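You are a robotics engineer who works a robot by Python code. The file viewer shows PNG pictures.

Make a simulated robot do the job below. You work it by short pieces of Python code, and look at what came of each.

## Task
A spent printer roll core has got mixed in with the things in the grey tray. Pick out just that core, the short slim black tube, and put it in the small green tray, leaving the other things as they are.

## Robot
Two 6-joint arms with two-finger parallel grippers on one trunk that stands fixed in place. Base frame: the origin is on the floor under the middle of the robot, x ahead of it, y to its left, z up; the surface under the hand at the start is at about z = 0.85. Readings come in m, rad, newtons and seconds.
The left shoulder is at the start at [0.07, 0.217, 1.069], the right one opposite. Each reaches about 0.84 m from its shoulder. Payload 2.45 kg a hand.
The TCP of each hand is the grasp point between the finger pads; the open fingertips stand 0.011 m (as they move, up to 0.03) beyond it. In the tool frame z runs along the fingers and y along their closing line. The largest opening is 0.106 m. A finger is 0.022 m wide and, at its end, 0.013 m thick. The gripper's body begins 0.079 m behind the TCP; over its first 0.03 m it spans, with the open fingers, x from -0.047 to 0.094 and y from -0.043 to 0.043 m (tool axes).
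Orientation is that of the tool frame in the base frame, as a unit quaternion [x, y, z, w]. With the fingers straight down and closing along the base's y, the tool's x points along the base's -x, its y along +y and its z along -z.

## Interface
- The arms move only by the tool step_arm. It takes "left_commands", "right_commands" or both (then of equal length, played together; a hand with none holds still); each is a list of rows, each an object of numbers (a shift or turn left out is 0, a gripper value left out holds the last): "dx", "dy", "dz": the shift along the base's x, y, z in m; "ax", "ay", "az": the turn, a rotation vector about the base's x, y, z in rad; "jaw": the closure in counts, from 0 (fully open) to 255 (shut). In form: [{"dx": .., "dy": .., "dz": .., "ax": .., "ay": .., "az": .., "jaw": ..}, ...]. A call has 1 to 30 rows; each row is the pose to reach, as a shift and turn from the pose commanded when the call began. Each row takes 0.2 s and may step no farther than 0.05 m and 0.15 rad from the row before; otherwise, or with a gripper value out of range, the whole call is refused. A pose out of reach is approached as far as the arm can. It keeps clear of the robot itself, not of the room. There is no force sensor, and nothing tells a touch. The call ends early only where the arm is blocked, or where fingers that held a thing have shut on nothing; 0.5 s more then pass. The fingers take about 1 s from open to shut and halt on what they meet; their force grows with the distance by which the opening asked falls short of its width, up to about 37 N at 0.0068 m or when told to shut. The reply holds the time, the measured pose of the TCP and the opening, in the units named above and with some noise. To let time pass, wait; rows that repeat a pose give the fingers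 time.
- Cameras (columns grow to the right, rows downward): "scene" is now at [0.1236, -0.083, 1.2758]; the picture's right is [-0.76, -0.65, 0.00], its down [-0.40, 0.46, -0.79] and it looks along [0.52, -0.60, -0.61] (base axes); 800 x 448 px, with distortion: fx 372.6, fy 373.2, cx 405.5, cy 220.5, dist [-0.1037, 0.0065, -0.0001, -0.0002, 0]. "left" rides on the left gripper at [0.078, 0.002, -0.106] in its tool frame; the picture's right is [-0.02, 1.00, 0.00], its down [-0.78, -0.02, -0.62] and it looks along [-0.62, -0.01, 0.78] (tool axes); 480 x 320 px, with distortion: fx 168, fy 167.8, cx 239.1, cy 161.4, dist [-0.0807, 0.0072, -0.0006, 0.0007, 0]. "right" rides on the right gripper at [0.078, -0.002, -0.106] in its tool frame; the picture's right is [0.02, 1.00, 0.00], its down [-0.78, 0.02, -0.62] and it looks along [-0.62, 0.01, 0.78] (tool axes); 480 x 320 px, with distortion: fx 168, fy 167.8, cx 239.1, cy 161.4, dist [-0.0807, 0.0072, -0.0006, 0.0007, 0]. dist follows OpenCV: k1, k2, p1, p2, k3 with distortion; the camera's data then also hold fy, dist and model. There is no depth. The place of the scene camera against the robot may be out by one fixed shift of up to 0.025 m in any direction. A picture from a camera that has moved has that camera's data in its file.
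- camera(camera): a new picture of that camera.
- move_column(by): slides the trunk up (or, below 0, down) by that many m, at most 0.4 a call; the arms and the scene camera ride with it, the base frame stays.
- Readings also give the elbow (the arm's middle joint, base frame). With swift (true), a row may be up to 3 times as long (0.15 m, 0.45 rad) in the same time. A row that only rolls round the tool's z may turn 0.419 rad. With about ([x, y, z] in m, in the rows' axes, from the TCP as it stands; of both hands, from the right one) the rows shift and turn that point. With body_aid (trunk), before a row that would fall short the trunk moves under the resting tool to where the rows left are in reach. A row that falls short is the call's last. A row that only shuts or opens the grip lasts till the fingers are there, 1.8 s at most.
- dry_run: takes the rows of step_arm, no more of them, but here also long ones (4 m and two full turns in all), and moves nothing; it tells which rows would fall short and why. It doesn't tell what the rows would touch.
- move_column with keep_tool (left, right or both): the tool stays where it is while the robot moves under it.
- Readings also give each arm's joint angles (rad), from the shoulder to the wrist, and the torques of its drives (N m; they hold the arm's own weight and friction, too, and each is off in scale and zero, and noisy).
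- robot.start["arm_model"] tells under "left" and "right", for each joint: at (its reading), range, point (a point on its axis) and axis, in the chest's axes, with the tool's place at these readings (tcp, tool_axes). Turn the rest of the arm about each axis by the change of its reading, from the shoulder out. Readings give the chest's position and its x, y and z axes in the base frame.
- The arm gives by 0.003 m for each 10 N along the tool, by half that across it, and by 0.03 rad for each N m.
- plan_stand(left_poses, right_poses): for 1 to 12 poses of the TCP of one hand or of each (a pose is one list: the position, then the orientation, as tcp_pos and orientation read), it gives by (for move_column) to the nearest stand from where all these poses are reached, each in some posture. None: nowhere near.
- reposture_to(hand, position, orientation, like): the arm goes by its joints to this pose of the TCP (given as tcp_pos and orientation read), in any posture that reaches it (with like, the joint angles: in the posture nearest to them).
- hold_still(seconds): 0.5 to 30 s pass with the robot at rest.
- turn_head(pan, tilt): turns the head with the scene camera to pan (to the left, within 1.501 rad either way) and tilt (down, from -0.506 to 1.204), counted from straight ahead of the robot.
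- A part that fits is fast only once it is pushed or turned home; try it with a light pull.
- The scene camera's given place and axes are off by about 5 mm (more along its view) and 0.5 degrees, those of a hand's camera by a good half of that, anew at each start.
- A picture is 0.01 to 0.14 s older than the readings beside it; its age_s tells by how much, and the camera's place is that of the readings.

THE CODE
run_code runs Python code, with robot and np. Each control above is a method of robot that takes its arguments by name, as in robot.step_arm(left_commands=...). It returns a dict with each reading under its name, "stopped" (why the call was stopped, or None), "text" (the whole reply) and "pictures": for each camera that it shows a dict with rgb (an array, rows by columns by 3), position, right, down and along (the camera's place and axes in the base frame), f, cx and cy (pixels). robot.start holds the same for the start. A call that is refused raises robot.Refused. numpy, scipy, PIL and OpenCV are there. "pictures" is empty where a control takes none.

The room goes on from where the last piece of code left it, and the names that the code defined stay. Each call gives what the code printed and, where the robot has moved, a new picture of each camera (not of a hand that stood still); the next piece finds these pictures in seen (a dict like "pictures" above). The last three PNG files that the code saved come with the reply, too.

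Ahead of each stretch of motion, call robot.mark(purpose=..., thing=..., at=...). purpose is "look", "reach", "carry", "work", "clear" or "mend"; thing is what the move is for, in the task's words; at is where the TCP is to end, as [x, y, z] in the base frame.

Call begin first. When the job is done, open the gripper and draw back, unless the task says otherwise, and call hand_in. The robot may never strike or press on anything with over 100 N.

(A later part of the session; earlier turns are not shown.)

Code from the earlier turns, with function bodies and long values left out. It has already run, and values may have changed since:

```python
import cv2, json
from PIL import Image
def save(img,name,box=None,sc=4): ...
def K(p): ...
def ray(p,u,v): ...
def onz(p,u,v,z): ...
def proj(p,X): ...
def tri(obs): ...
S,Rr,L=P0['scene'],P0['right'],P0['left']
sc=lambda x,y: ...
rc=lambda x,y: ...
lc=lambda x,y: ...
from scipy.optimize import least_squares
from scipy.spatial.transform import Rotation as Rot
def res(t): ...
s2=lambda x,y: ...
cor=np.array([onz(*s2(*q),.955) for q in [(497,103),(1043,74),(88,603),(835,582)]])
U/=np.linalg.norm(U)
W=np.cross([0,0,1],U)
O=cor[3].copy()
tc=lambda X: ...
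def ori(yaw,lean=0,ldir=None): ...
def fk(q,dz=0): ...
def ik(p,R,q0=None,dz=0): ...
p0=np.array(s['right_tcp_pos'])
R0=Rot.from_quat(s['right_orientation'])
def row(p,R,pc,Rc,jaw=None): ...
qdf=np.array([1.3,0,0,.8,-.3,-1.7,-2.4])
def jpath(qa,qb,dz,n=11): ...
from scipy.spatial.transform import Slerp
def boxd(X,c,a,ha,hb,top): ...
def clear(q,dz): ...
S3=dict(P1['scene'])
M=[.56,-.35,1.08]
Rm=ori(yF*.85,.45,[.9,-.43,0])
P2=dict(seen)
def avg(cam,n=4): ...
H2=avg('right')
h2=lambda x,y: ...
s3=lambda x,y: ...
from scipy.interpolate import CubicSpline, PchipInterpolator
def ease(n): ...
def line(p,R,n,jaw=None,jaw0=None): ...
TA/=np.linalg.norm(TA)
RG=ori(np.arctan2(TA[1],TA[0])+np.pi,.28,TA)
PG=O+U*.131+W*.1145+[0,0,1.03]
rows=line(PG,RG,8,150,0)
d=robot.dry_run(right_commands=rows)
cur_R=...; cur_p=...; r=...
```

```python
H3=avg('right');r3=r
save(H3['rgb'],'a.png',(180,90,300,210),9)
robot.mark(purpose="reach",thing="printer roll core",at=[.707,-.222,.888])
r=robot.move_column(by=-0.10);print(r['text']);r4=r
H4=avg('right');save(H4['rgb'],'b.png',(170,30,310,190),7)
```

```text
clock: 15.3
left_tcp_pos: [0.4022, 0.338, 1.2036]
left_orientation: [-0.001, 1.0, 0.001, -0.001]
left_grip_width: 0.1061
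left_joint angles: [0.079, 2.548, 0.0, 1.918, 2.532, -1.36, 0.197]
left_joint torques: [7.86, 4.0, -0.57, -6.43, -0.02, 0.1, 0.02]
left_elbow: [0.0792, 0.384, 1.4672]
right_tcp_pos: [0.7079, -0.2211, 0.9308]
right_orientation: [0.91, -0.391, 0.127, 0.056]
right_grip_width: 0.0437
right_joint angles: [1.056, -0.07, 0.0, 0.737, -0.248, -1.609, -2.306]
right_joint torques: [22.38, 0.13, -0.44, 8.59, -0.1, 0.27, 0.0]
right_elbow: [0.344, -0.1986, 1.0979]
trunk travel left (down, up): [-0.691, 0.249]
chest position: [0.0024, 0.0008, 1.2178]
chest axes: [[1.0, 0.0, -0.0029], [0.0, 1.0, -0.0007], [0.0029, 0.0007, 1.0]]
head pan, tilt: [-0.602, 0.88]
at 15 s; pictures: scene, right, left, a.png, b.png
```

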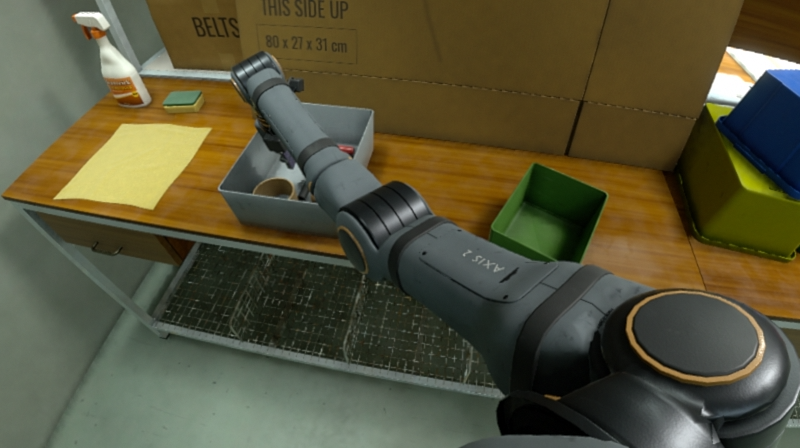

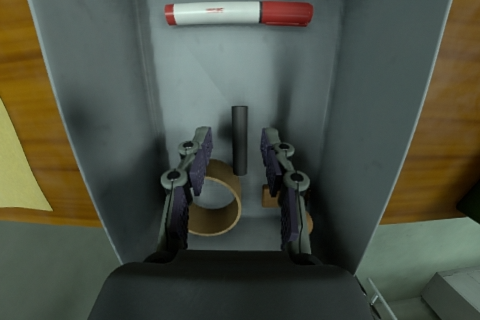

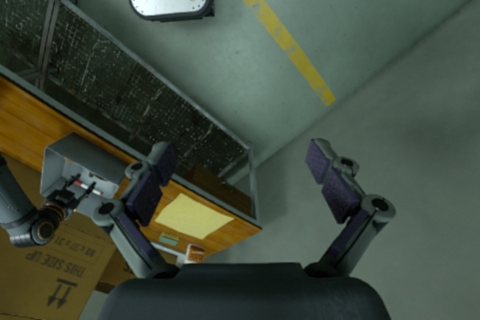

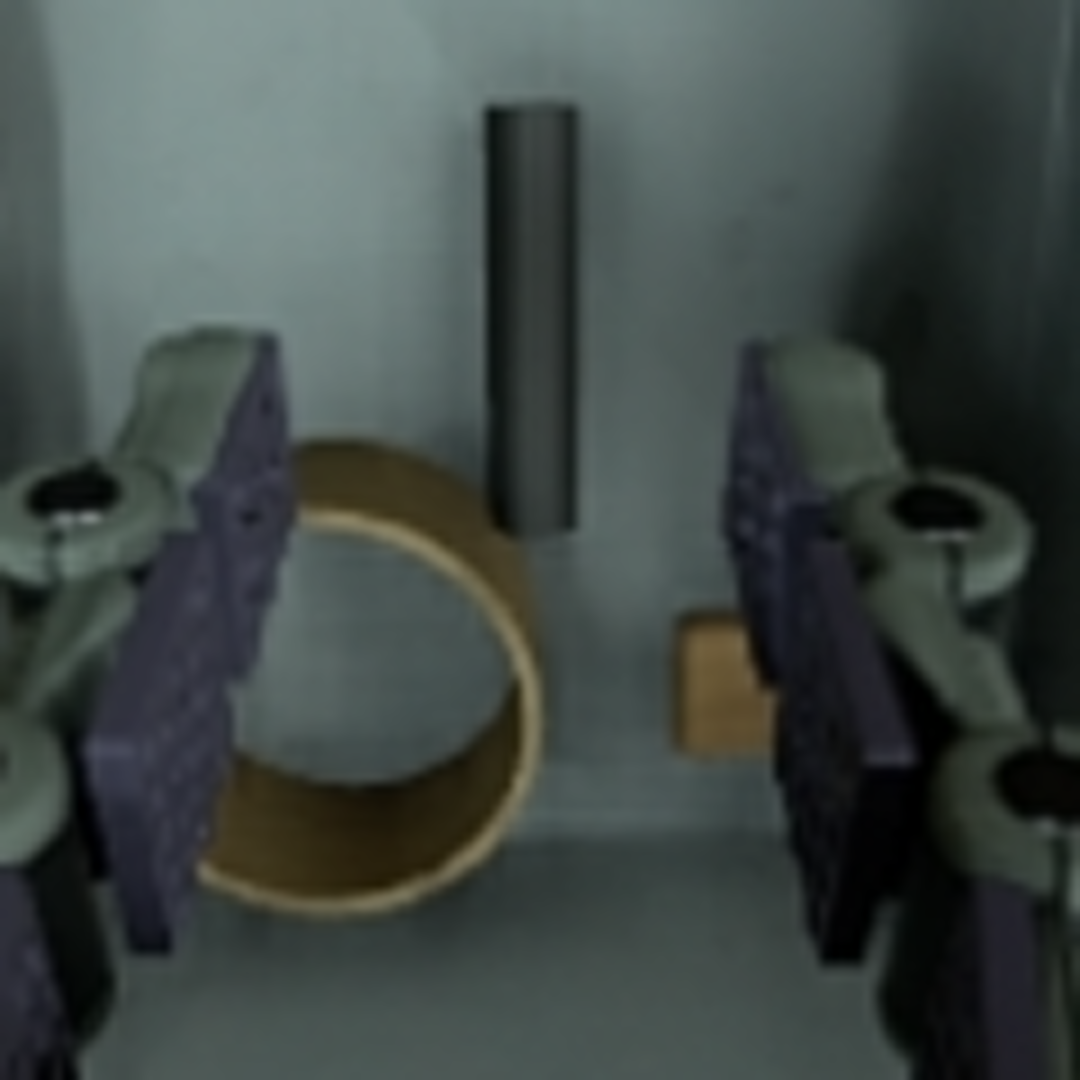

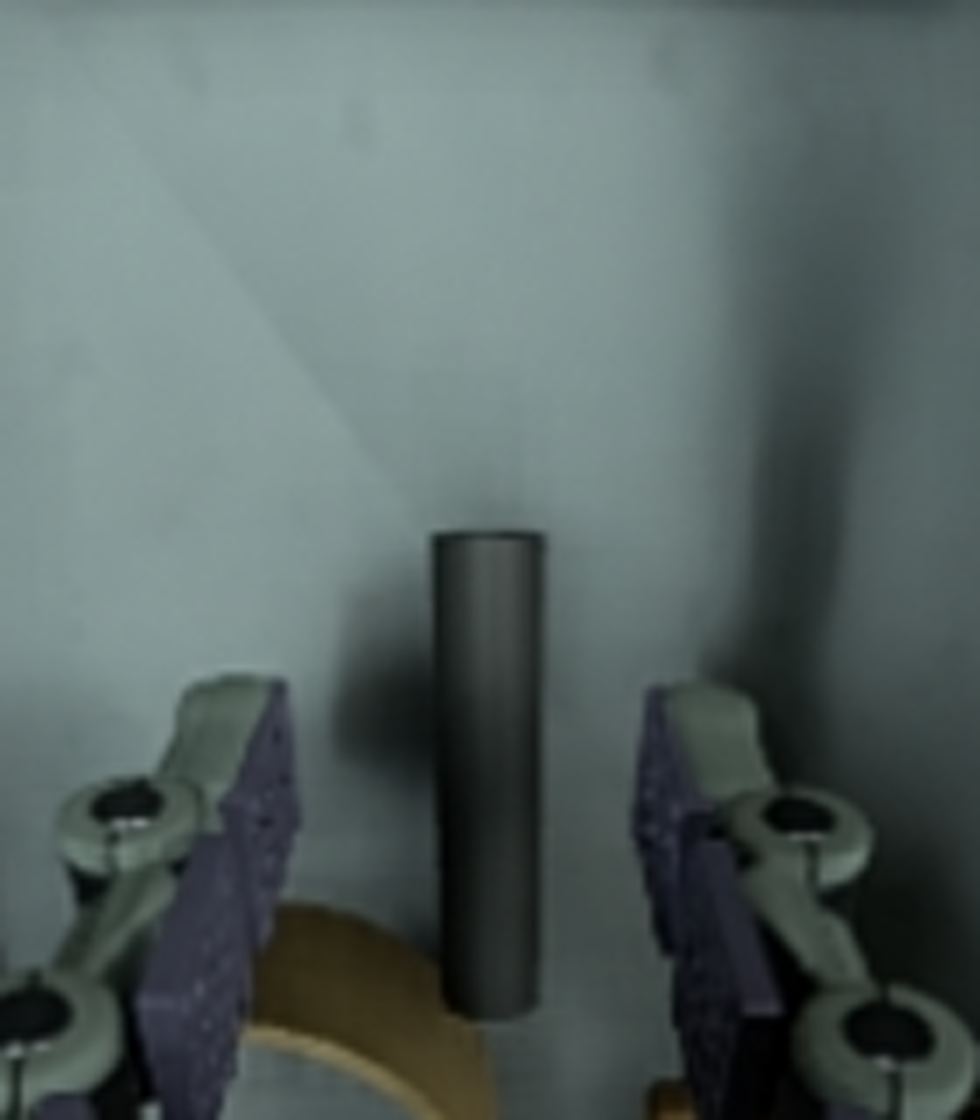

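```python
h3=lambda x,y:(H3,180+(x+.5)/9-.5,90+(y+.5)/9-.5)
h4=lambda x,y:(H4,170+(x+.5)/7-.5,30+(y+.5)/7-.5)
pt=np.array(r4['right_tcp_pos']);Rt=Rot.from_quat(r4['right_orientation'])
tool=lambda X:Rt.inv().apply(X-pt)
for n,ob in [('far',[h2(455,255),h3(532,105),h4(489,536)]),('near',[h2(545,550),h3(533,530),h4(491,1007)])]:
    X,e=tri(ob);print(n,X,tc(X),e,tool(X))
print('dia',np.linalg.norm(onz(*h4(433,600),.862)-onz(*h4(544,600),.862)))
# fingertip corners: assume y gap = opening
for a,b in [((286,680),(647,688)),((299,822),(636,830))]:
    o,da=ray(*h4(*a));_,db=ray(*h4(*b))
    da=da/(da@H4['along']);db=db/(db@H4['along'])
    k=.0437/np.linalg.norm(da-db);print(tool(o+k*da),tool(o+k*db))
pt0=p0;
for a,b in [((505,411),(914,419)),((524,474),(895,482))]:
    o,da=ray(*rc(*a));_,db=ray(*rc(*b))
    da=da/(da@Rr['along']);db=db/(db@Rr['along'])
    k=.106/np.linalg.norm(da-db);print(R0.inv().apply(o+k*da-p0),R0.inv().apply(o+k*db-p0))
print(tc(pt),[tc(onz(*h4(*q),.9)) for q in [(255,1030),(340,1050),(430,1110)]])
```

```text
far [ 0.7304 -0.2456  0.8616] [0.1642 0.1136 0.8616] [np.float64(0.0007), np.float64(0.0012), np.float64(0.0007)] [0.0129 0.0003 0.0756]
near [ 0.674  -0.189   0.8647] [0.0844 0.1156 0.8647] [np.float64(0.001), np.float64(0.0016), np.float64(0.0008)] [-0.063   0.0023  0.0508]
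dia 0.017473200440985933
[ 0.0128 -0.0237  0.0262] [0.013  0.02   0.0254]
[-0.0065 -0.0233  0.0243] [-0.0064  0.0204  0.0235]
[ 0.0102 -0.0555  0.0085] [0.0107 0.0505 0.007 ]
[-0.0109 -0.0552  0.0093] [-0.0106  0.0508  0.0078]
[0.1311 0.1158 0.9308] [array([0.0997, 0.1492, 0.9   ]), array([0.096 , 0.1371, 0.9   ]), array([0.0854, 0.1244, 0.9   ])]
at 15 s; pictures: none, as the robot has not moved
```

```python
tgt=cur_p+[0,0,-.10];cur_p=tgt.copy()
tgt=cur_p-W*.0028+[0,0,-.0445]
rows=line(tgt,RG,4)
rows+=[dict(rows[-1],jaw=225)]
d=robot.dry_run(right_commands=rows);print(d['text'])
assert d['text'].startswith('every row')
robot.mark(purpose="reach",thing="printer roll core",at=[float(v) for v in tgt])
r=robot.step_arm(right_commands=rows);print(r['text']);cur_p=tgt.copy();r5=r
H5=avg('right');save(H5['rgb'],'b.png',(160,80,320,240),6)
```

```text
every row is in reach
clock: 17.7
left_tcp_pos: [0.4025, 0.3382, 1.2036]
left_orientation: [-0.001, 1.0, 0.001, -0.001]
left_grip_width: 0.1061
left_joint angles: [0.077, 2.546, 0.0, 1.92, 2.532, -1.358, 0.197]
left_joint torques: [8.56, 4.61, -0.42, -6.42, 0.02, -0.03, 0.0]
left_elbow: [0.0807, 0.3811, 1.4627]
right_tcp_pos: [0.7038, -0.2232, 0.8859]
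right_orientation: [0.91, -0.392, 0.126, 0.057]
right_grip_width: 0.0169
right_joint angles: [1.021, -0.065, 0.0, 0.665, -0.248, -1.506, -2.285]
right_joint torques: [21.62, -0.26, -0.2, 8.29, -0.19, 0.05, 0.0]
right_elbow: [0.3409, -0.1982, 1.0869]
right joints allow a turn about the tool's z of: [5.236, -0.698]
trunk travel left (down, up): [-0.691, 0.249]
chest position: [0.0027, 0.0009, 1.2177]
chest axes: [[1.0, 0.0, -0.0031], [0.0, 1.0, -0.0008], [0.0031, 0.0008, 1.0]]
head pan, tilt: [-0.602, 0.88]
at 18 s; pictures: scene, right, b.png
```

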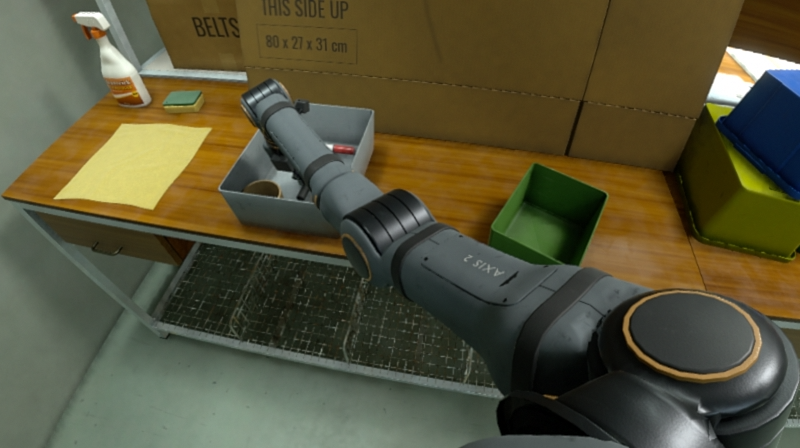

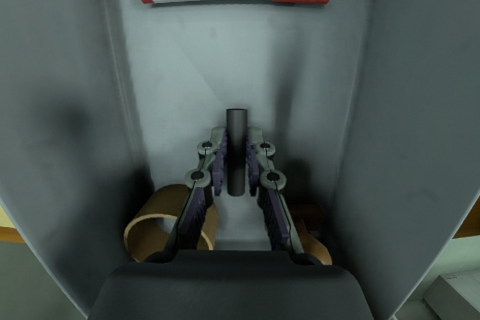

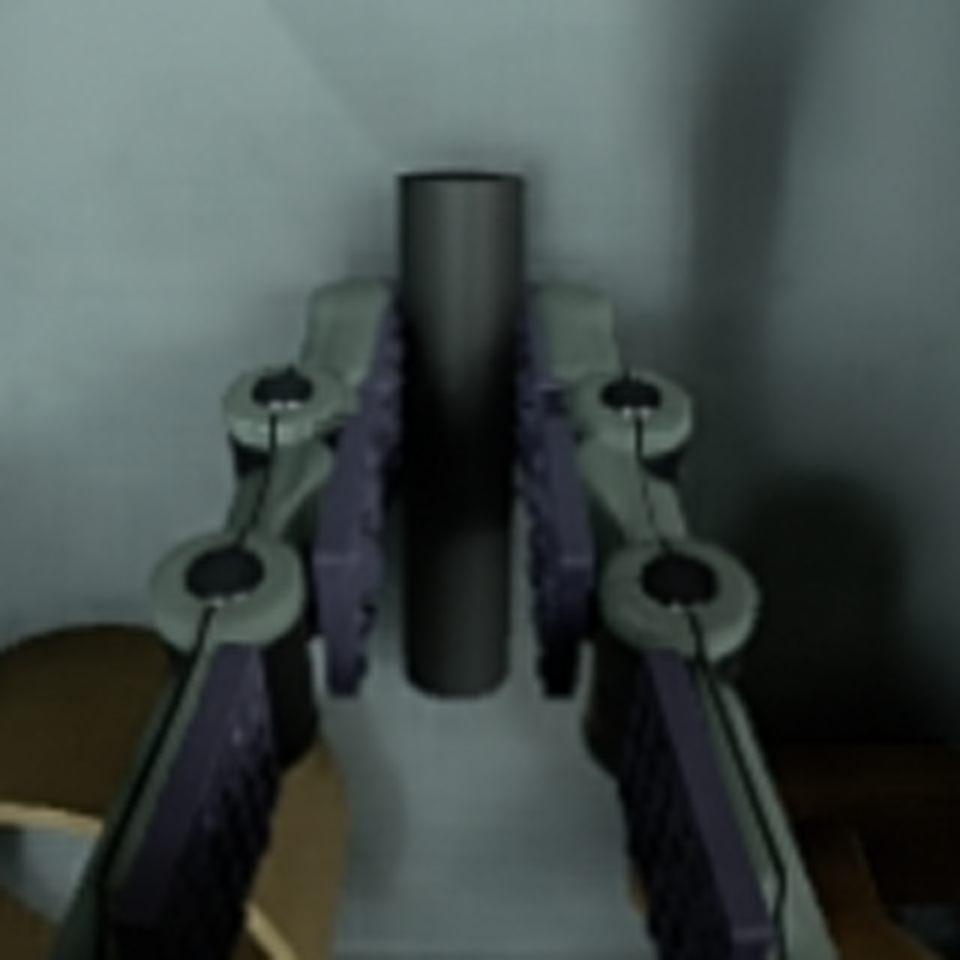

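```python
GC=np.array([.319,-.511,0]);GU=np.array([.36,-.933,0]);GU/=np.linalg.norm(GU);GW=np.cross([0,0,1],GU);yG=np.arctan2(GU[1],GU[0])+np.pi
RP=ori(yG,.28,GU)
gp=lambda a,b,z:GC+GU*a+GW*b+[0,0,z]
for b,z in [(.15,1.06),(.07,1.035),(.03,1.015),(.012,.98),(.003,.92),(0,.887)]:
    q,e=ik(gp(.015,b,z),RP,np.array([-.3,1.0,0,1.7,.9,-1.5,-1.5]),.398);print(b,z,q,round(e,4),clear(q,.398))
robot.mark(purpose="carry",thing="printer roll core",at=[float(v) for v in gp(.015,0,.887)])
tgt=cur_p+U*.004-W*.008+[0,0,.05]
rows=[row(cur_p+U*.002-W*.003+[0,0,.008],RG,cur_p,cur_R),row(cur_p+U*.004-W*.006+[0,0,.028],RG,cur_p,cur_R),row(tgt,RG,cur_p,cur_R)]
r=robot.step_arm(right_commands=rows);cur_p=tgt.copy();print(r['stopped'],r['right_grip_width'])
if r['stopped'] is None and r['right_grip_width']>.015:
    r=robot.move_column(by=.248);cur_p=cur_p+[0,0,.248]
print(r['text'])
```

```text
0.15 1.06 [ 0.0885  0.711   0.      1.641   0.4512 -1.6216 -1.9185] 0.0 [0.2795 0.3741]
0.07 1.035 [-0.3058  1.0735  0.      1.7822  0.7428 -1.3307 -1.6876] 0.0 [0.2855 0.4   ]
0.03 1.015 [-0.5637  1.3018  0.      1.8069  0.8555 -1.0764 -1.5314] 0.0 [0.2655 0.4127]
0.012 0.98 [-0.5449  1.1474  0.      1.7401  0.7496 -1.0694 -1.6189] 0.0 [0.2305 0.4041]
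0.003 0.92 [-0.4166  0.865   0.      1.5604  0.5705 -1.0631 -1.8131] 0.0 [0.1705 0.38  ]
0 0.887 [-0.3503  0.7537  0.      1.4394  0.4986 -1.0189 -1.8973] 0.0 [0.1375 0.3687]
None 0.0169
clock: 22.4
left_tcp_pos: [0.4023, 0.3405, 1.4512]
left_orientation: [-0.001, 1.0, 0.001, -0.001]
left_grip_width: 0.1061
left_joint angles: [0.079, 2.543, 0.0, 1.922, 2.529, -1.358, 0.199]
left_joint torques: [8.93, 4.75, -0.53, -6.77, 0.13, -0.11, -0.04]
left_elbow: [0.0773, 0.3811, 1.7147]
right_tcp_pos: [0.7035, -0.2315, 1.1815]
right_orientation: [0.91, -0.391, 0.127, 0.057]
right_grip_width: 0.0169
right_joint angles: [1.026, -0.052, 0.0, 0.808, -0.239, -1.646, -2.33]
right_joint torques: [22.36, -0.91, -0.33, 9.21, -0.15, 0.13, -0.01]
right_elbow: [0.339, -0.2015, 1.3388]
trunk travel left (down, up): [-0.939, 0.001]
chest position: [0.0046, 0.0013, 1.4658]
chest axes: [[1.0, 0.0, -0.0034], [0.0, 1.0, -0.0008], [0.0034, 0.0008, 1.0]]
head pan, tilt: [-0.602, 0.88]
at 22 s; pictures: scene, right, left
```

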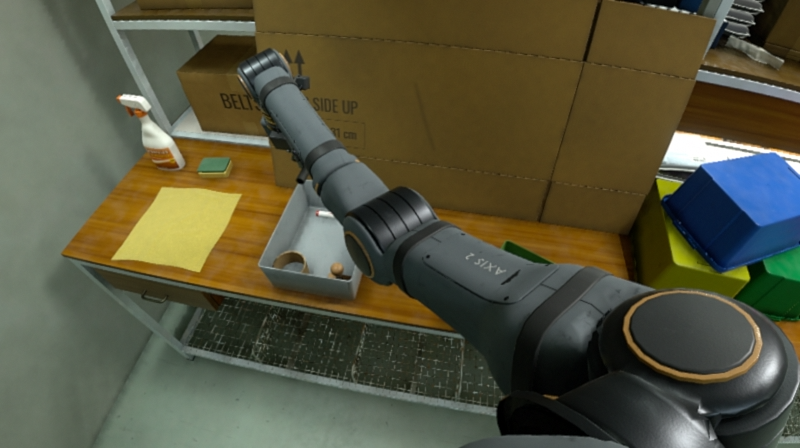

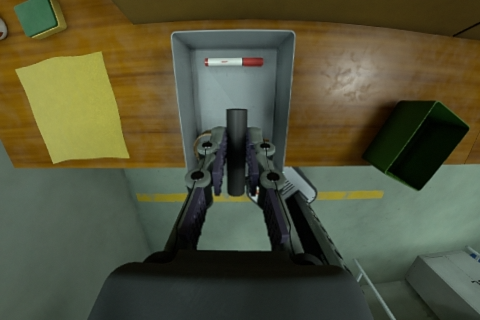

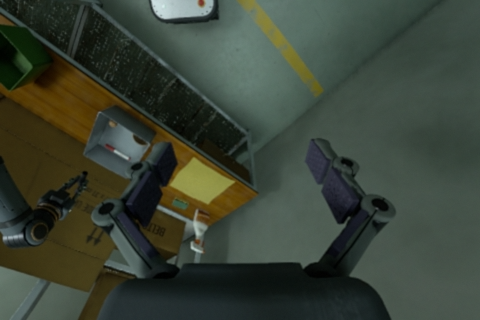

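```python
wp=np.array([cur_p,gp(.005,.15,1.06),gp(.015,.07,1.03),gp(.015,.03,1.005),gp(.015,.010,.97)])
sL=np.r_[0,np.cumsum(np.linalg.norm(np.diff(wp,axis=0),axis=1))];sp=PchipInterpolator(sL/sL[-1],wp)
sl=Slerp([0,1],Rot.concatenate([cur_R,RP]))
ts=ease(19)
rows=[row(sp(t),sl(min(1,t/.9)),cur_p,cur_R) for t in ts]
q=np.array(r['right_joint angles'])
for t in ts:
    q,e=ik(sp(t),sl(min(1,t/.9)),q,.398);print(sp(t),q,round(e,4))
d=robot.dry_run(right_commands=rows);print(d['text'])
assert d['text'].startswith('every row')
robot.mark(purpose="carry",thing="printer roll core",at=[float(v) for v in gp(.015,0,.887)])
r=robot.step_arm(right_commands=rows);print(r['text']);cur_p=wp[-1].copy();cur_R=RP;r6=r
H6=avg('right');save(H6['rgb'],'b.png',None,3)
```

```text
[ 0.7   -0.236  1.182] [ 1.0234 -0.044   0.      0.802  -0.2317 -1.6373 -2.3316] 0.0
[ 0.693  -0.2456  1.1778] [ 0.9823 -0.0277  0.      0.8649 -0.2238 -1.6578 -2.3388] 0.0
[ 0.6819 -0.2605  1.1712] [ 0.9229 -0.0008  0.      0.9525 -0.2085 -1.6847 -2.3469] 0.0
[ 0.6668 -0.2795  1.1625] [ 0.8511  0.0368  0.      1.0528 -0.1833 -1.7131 -2.352 ] 0.0
[ 0.648  -0.3015  1.1521] [ 0.7705  0.0856  0.      1.1576 -0.1457 -1.7391 -2.3502] 0.0
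[ 0.6259 -0.3256  1.1401] [ 0.683   0.1464  0.      1.2613 -0.0935 -1.7598 -2.338 ] 0.0
[ 0.6007 -0.3507  1.1271] [ 0.589   0.2196  0.      1.36   -0.0249 -1.7722 -2.312 ] 0.0
[ 0.5732 -0.376   1.1132] [ 0.4884  0.3056  0.      1.4509  0.0604 -1.7725 -2.2698] 0.0
[ 0.5438 -0.4008  1.0989] [ 0.3805  0.4044  0.      1.5318  0.1611 -1.7564 -2.2105] 0.0
[ 0.5133 -0.4246  1.0844] [ 0.2649  0.5151  0.      1.601   0.2735 -1.7196 -2.1355] 0.0
[ 0.4825 -0.4468  1.07  ] [ 0.1413  0.6357  0.      1.6574  0.3916 -1.6588 -2.0483] 0.0
[ 0.4521 -0.4672  1.0562] [ 0.0095  0.7642  0.      1.7016  0.509  -1.5731 -1.9529] 0.0
[ 0.4209 -0.4849  1.044 ] [-0.14    0.9082  0.      1.7434  0.6275 -1.461  -1.8436] 0.0
[ 0.3922 -0.4987  1.0313] [-0.2944  1.0483  0.      1.7722  0.7248 -1.3288 -1.7323] 0.0
[ 0.3668 -0.5088  1.017 ] [-0.4391  1.1643  0.      1.7859  0.7871 -1.1951 -1.6301] 0.0
[ 0.3496 -0.5153  1.0016] [-0.523   1.202   0.      1.7771  0.7941 -1.1087 -1.591 ] 0.0
[ 0.34   -0.519   0.9859] [-0.5359  1.1589  0.      1.7501  0.7597 -1.0835 -1.6134] 0.0
[ 0.3351 -0.5209  0.9743] [-0.5266  1.1096  0.      1.7243  0.7269 -1.0785 -1.6439] 0.0
[ 0.3337 -0.5214  0.97  ] [-0.5209  1.0899  0.      1.7137  0.7142 -1.0778 -1.6567] 0.0
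every row is in reach
clock: 27.4
left_tcp_pos: [0.4024, 0.3371, 1.4526]
left_orientation: [-0.001, 1.0, 0.002, -0.001]
left_grip_width: 0.1061
left_joint angles: [0.07, 2.553, 0.0, 1.913, 2.539, -1.356, 0.192]
left_joint torques: [8.56, 3.98, -0.57, -6.6, -0.01, -0.03, 0.02]
left_elbow: [0.0834, 0.3824, 1.712]
right_tcp_pos: [0.3342, -0.5214, 0.9694]
right_orientation: [0.816, -0.561, 0.115, 0.081]
right_grip_width: 0.0169
right_joint angles: [-0.529, 1.096, 0.0, 1.721, 0.712, -1.073, -1.644]
right_joint torques: [5.29, 13.01, -0.26, 3.68, -0.22, -0.16, -0.01]
right_elbow: [0.0273, -0.4801, 1.3346]
right joints allow a turn about the tool's z of: [4.538, -1.222]
trunk travel left (down, up): [-0.939, 0.001]
chest position: [0.0028, -0.0009, 1.4656]
chest axes: [[1.0, 0.0, -0.0017], [0.0, 1.0, 0.0006], [0.0017, -0.0006, 1.0]]
head pan, tilt: [-0.602, 0.88]
at 27 s; pictures: scene, right, b.png
```

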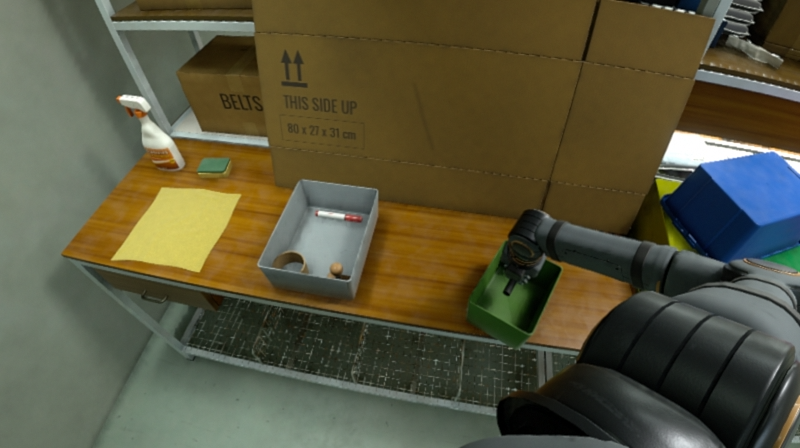

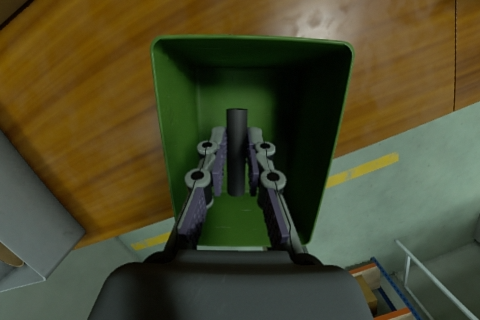

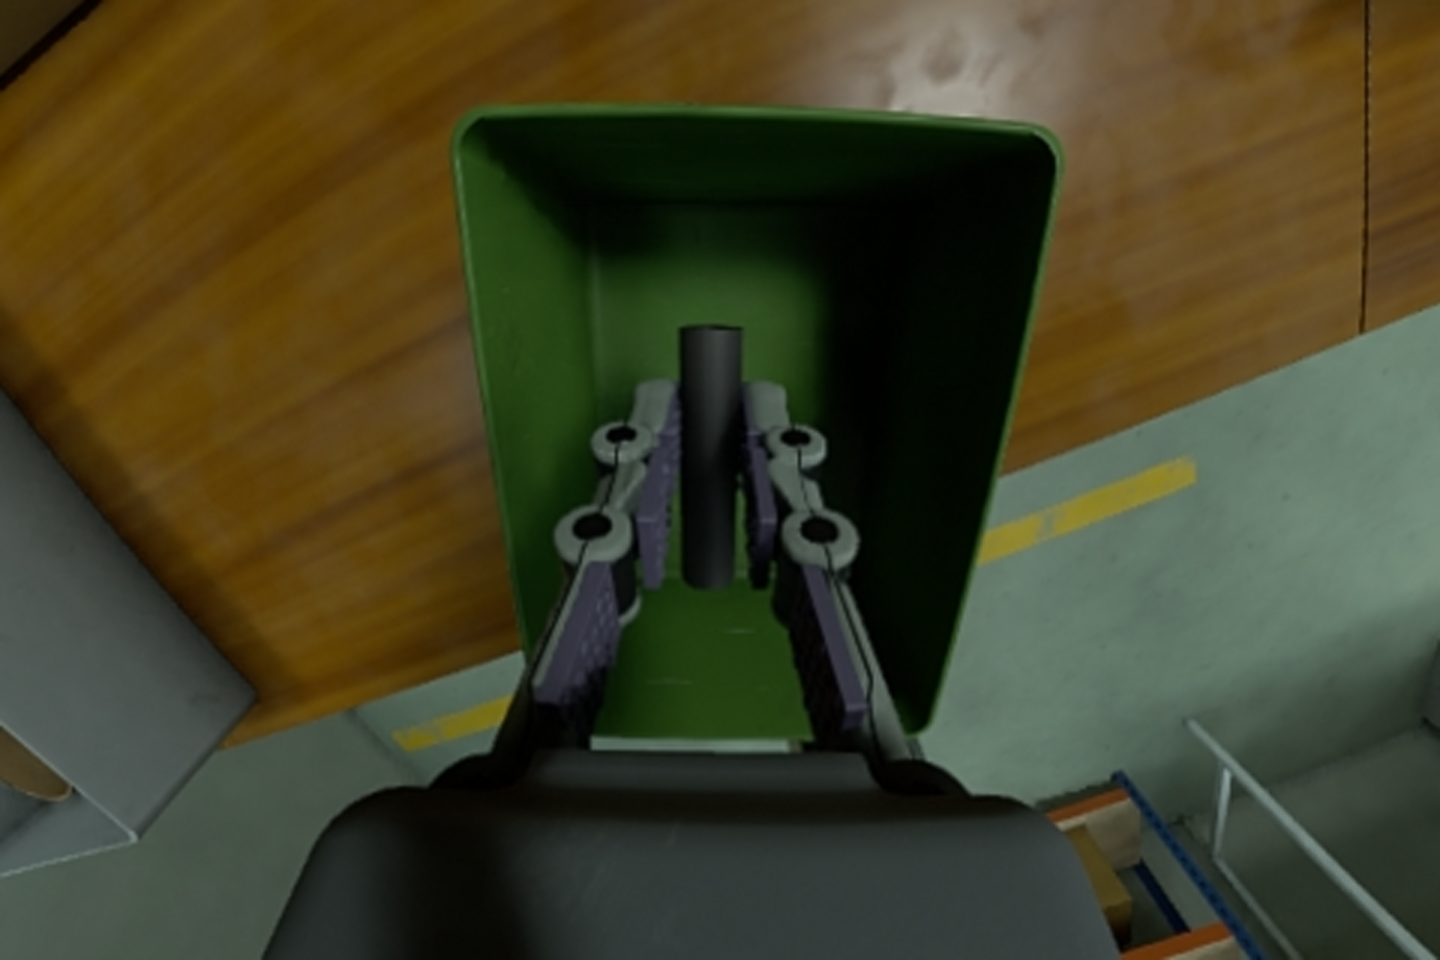

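```python
h6=lambda x,y:(H6,(x+.5)/3-.5,(y+.5)/3-.5)
gc=lambda X:np.array([(X-GC)@GU,(X-GC)@GW,X[2]])
for a,b in [((462,115),(613,358)),((1055,133),(508,157)),((928,732),(823,12))]:
    X,e=tri([h6(*a),rc(*b)]);print(gc(X),e,gc(onz(*h6(*a),.958)))
X,e=tri([h6(588,203),rc(637,299)]);print('floor',gc(X),e)
print([gc(onz(*h6(*a),.853)) for a in [(588,203),(740,203),(740,577),(597,400)]],[gc(onz(*h6(*a),.958)) for a in [(740,110),(740,735),(490,400),(1005,400)]])
```

```text
[0.0916 0.0619 0.977 ] [np.float64(0.0015), np.float64(0.0015)] [0.0981 0.0715 0.958 ]
[ 0.1013 -0.073   0.9483] [np.float64(0.0003), np.float64(0.0003)] [ 0.0983 -0.0671  0.958 ]
[-0.0966 -0.0735  0.9531] [np.float64(0.001), np.float64(0.001)] [-0.0914 -0.0696  0.958 ]
floor [0.0972 0.0711 0.8213] [np.float64(0.0032), np.float64(0.0032)]
[array([0.0927, 0.067 , 0.853 ]), array([0.0933, 0.0025, 0.853 ]), array([-0.0907, -0.004 ,  0.853 ]), array([0.0072, 0.0681, 0.853 ])] [array([0.0987, 0.0076, 0.958 ]), array([-0.092 ,  0.0008,  0.958 ]), array([0.0309, 0.0728, 0.958 ]), array([ 0.0336, -0.0675,  0.958 ])]
at 27 s; pictures: none, as the robot has not moved
```

```python
tgt=gp(.014,.002,.8862)
rows=line(tgt,RP,6)
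d=robot.dry_run(right_commands=rows);assert d['text'].startswith('every row'),d['text']
robot.mark(purpose="carry",thing="printer roll core",at=[float(v) for v in tgt])
r=robot.step_arm(right_commands=rows);cur_p=tgt.copy();print(r['stopped'],r['right_tcp_pos'],r['right_joint torques'])
if r['stopped'] is None:
    robot.mark(purpose="clear",thing="printer roll core",at=[float(v) for v in gp(.012,.11,1.06)])
    r=robot.step_arm(right_commands=[{'jaw':165}]);print(r['text'])
```

```text
None [0.326, -0.522, 0.8866] [3.86, 12.73, -0.32, 5.25, -0.2, 0.08, 0.07]
clock: 29.7
left_tcp_pos: [0.4024, 0.3373, 1.4525]
left_orientation: [-0.001, 1.0, 0.001, -0.001]
left_grip_width: 0.1061
left_joint angles: [0.068, 2.553, 0.0, 1.913, 2.539, -1.356, 0.192]
left_joint torques: [8.73, 4.41, -0.69, -6.58, 0.01, -0.04, 0.0]
left_elbow: [0.0834, 0.3824, 1.712]
right_tcp_pos: [0.3256, -0.5218, 0.8865]
right_orientation: [0.816, -0.561, 0.115, 0.081]
right_grip_width: 0.0375
right_joint angles: [-0.351, 0.749, 0.0, 1.45, 0.489, -1.026, -1.888]
right_joint torques: [3.87, 13.61, -0.12, 5.37, -0.11, 0.06, 0.03]
right_elbow: [0.0247, -0.4217, 1.2535]
right joints allow a turn about the tool's z of: [4.887, -1.047]
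trunk travel left (down, up): [-0.939, 0.001]
chest position: [0.0027, -0.0006, 1.4656]
chest axes: [[1.0, 0.0, -0.0017], [0.0, 1.0, 0.0004], [0.0017, -0.0004, 1.0]]
head pan, tilt: [-0.602, 0.88]
at 30 s; pictures: scene, right
```

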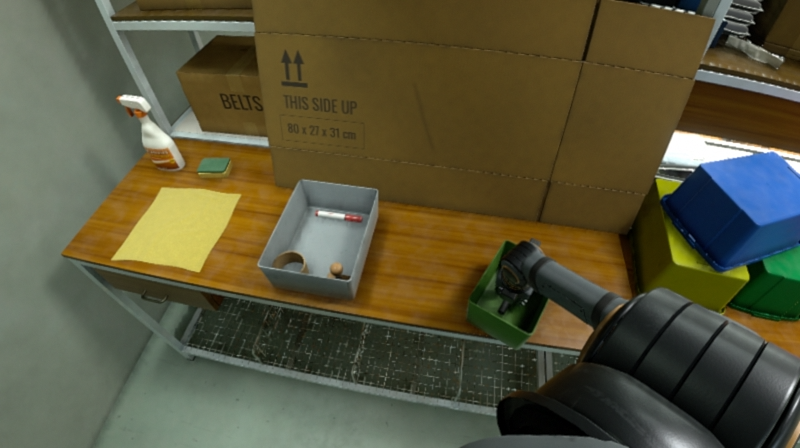

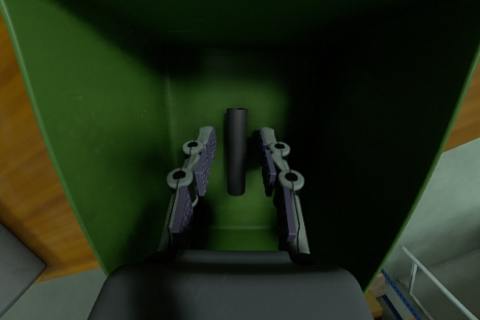

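```python
wp=np.array([cur_p,gp(.015,.007,.965),gp(.015,.028,1.008),gp(.015,.07,1.045),gp(.012,.13,1.09)])
sL=np.r_[0,np.cumsum(np.linalg.norm(np.diff(wp,axis=0),axis=1))];sp=PchipInterpolator(sL/sL[-1],wp)
rows=[row(sp(t),RP,cur_p,cur_R,int(np.interp(sp(t)[2],[1.02,1.09],[165,0]))) for t in ease(11)]
d=robot.dry_run(right_commands=rows);assert d['text'].startswith('every row'),d['text']
robot.mark(purpose="clear",thing="printer roll core",at=[float(v) for v in wp[-1]])
r=robot.step_arm(right_commands=rows);print(r['stopped'],r['right_tcp_pos'],r['right_grip_width'])
SF=avg('scene');SF['position']=SF['position']+np.array([-0.0077,-0.0188,0.0193])
im=cv2.resize(SF['rgb'][160:360,240:580],None,fx=4,fy=4,interpolation=cv2.INTER_CUBIC)
pts=[[0.6067,-0.2084,0.9171]]+[onz(*s3(*q),.9) for q in [(410,568),(517,655),(258,680)]]+[onz(*s3(*q),.862) for q in [(530,320),(890,360)]]+list(cor)+[onz(S3,*q,.957) for q in [(521,199),(586,229),(553,301),(479,261)]]
for u,v in proj(SF,pts): cv2.circle(im,(int((u-240+.5)*4),int((v-160+.5)*4)),4,(255,0,255),-1)
Image.fromarray(im).save('a.png')
```

```text
None [0.4453, -0.4746, 1.0904] 0.1059
at 33 s; pictures: scene, right, a.png
```

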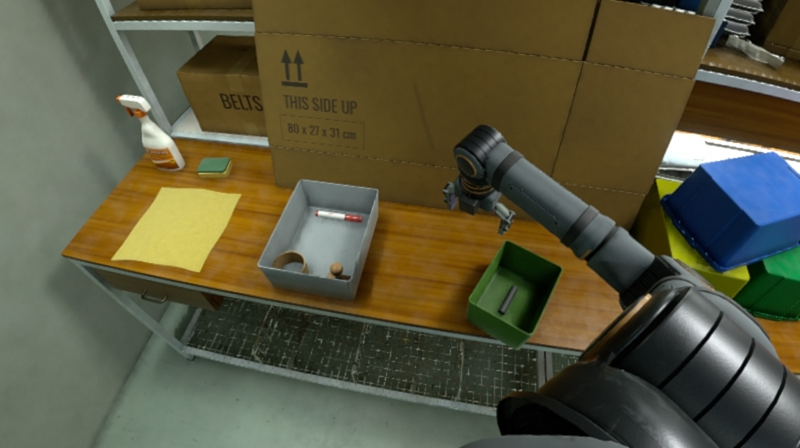

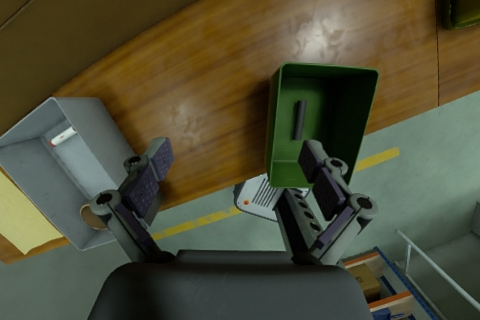

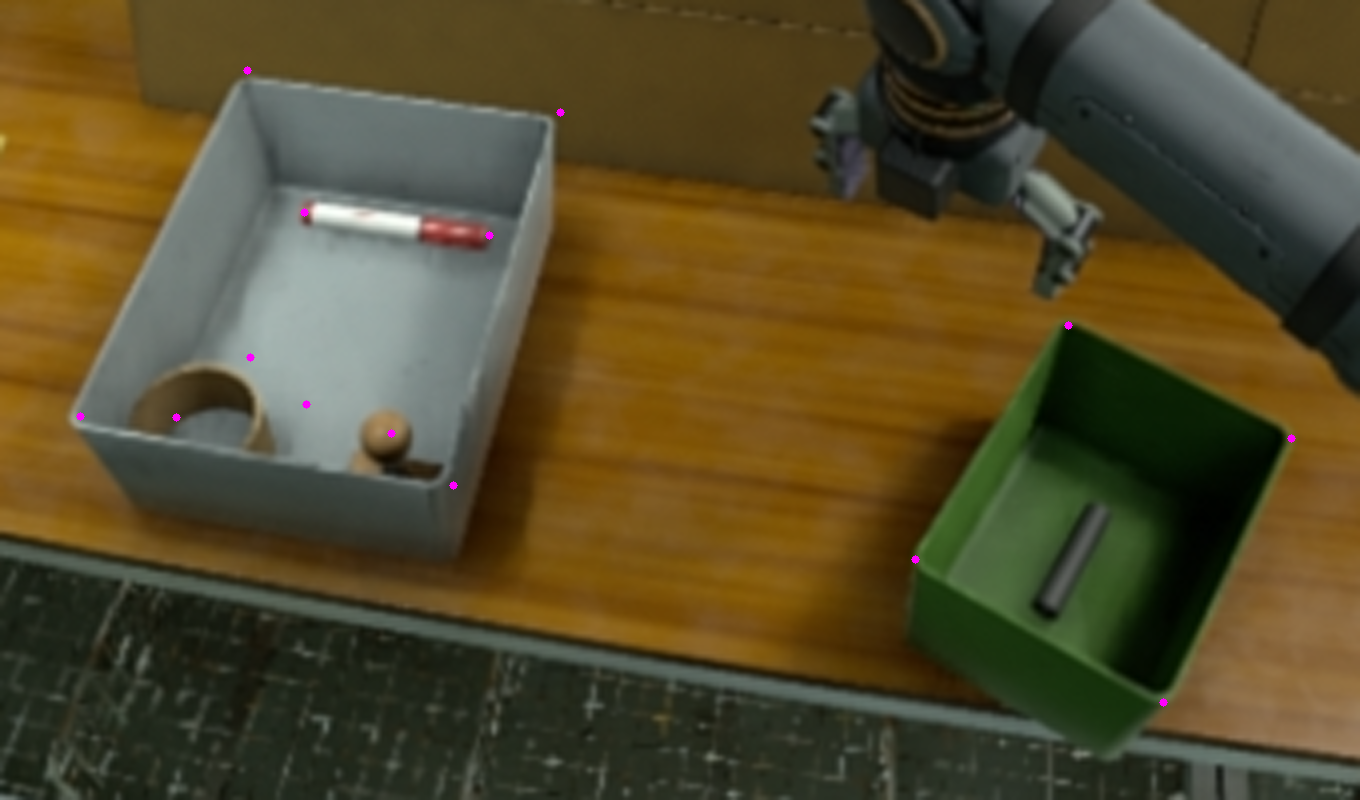

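```python
sf=lambda x,y:(SF,240+(x+.5)/4-.5,160+(y+.5)/4-.5)
def circ(P):
    P=np.array(P)[:,:2];f=least_squares(lambda c:np.linalg.norm(P-c,axis=1)-.04,P.mean(0)-[.01,0]);return f.x,f.fun
print('before',circ([tc(onz(*s3(*q),.9)) for q in [(410,568),(517,655),(258,680),(480,722),(310,600)]]))
print('after',circ([tc(onz(*sf(*q),.9)) for q in [(208,364),(258,410),(131,415),(247,441),(160,380)]]))
ims=[]
for H in (H4,H5):
    im=cv2.resize(H['rgb'],None,fx=4,fy=4,interpolation=cv2.INTER_CUBIC)
    for z in (.853,.9):
        for u,v in proj(H,[O+U*(.06+.04*np.cos(a))+W*(.157+.04*np.sin(a))+[0,0,z] for a in np.linspace(0,6.28,40)]): cv2.circle(im,(int(u*4+2),int(v*4+2)),2,(255,0,255),-1)
    ims.append(im[400:1150,400:1400])
Image.fromarray(np.hstack(ims)).save('a.png')
```

```text
before (array([0.06  , 0.1574]), array([-0.0002,  0.0004,  0.0002,  0.0001,  0.0004]))
after (array([0.0491, 0.1842]), array([ 0.0006, -0.0002,  0.0002, -0.0003, -0.0009]))
at 33 s; pictures: a.png
```

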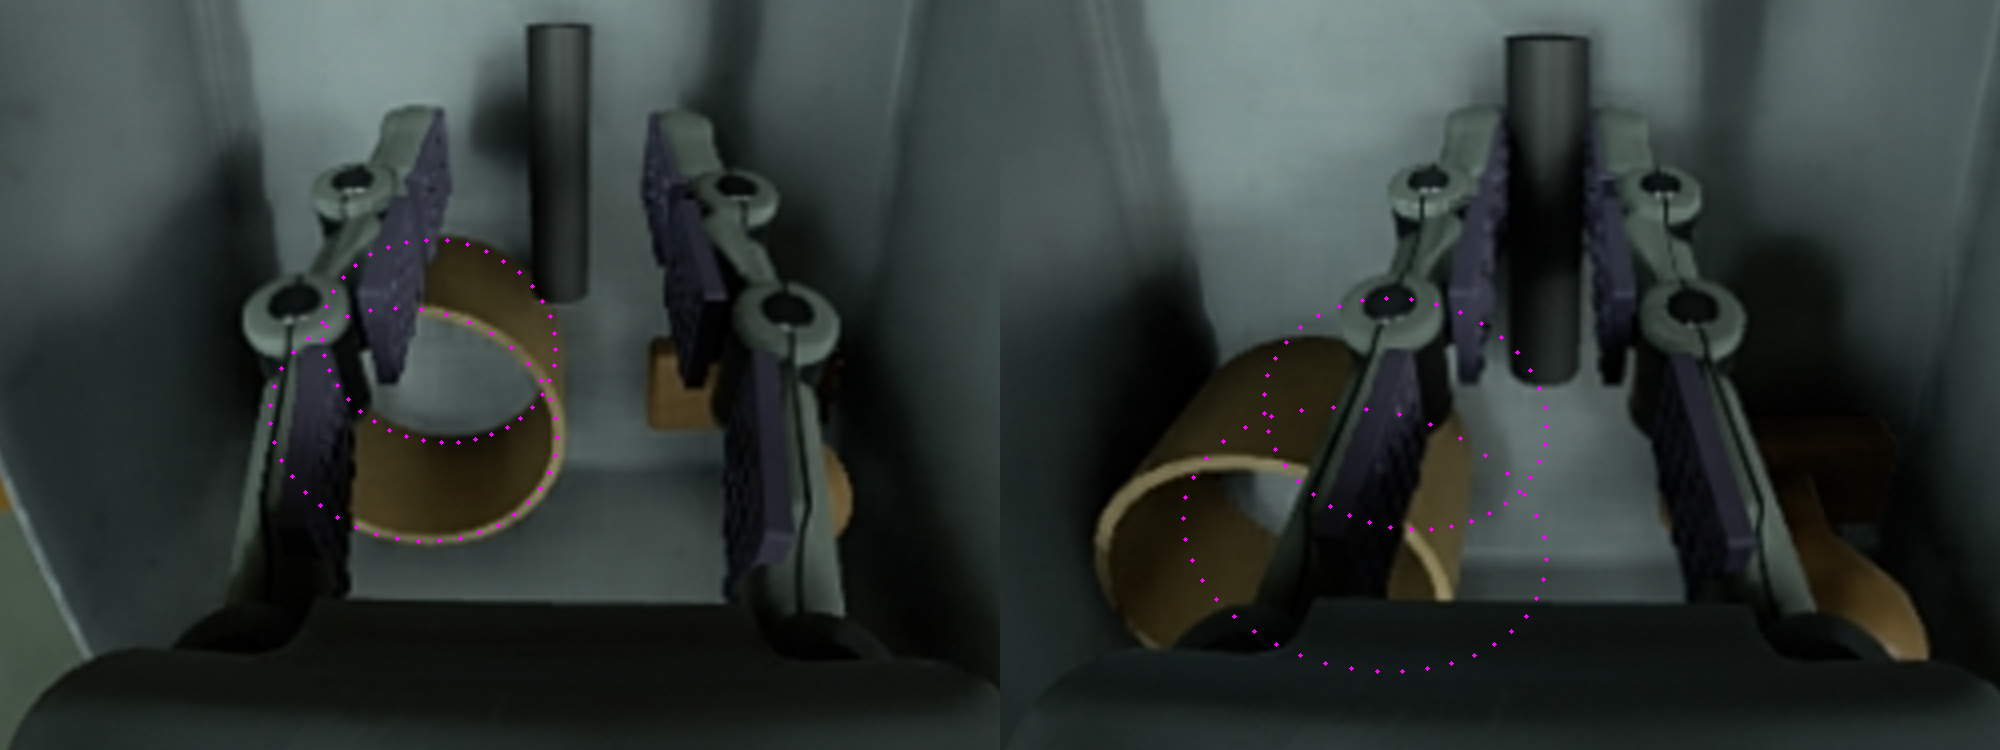

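Request:
hand_in()

```text
Handed in.
```

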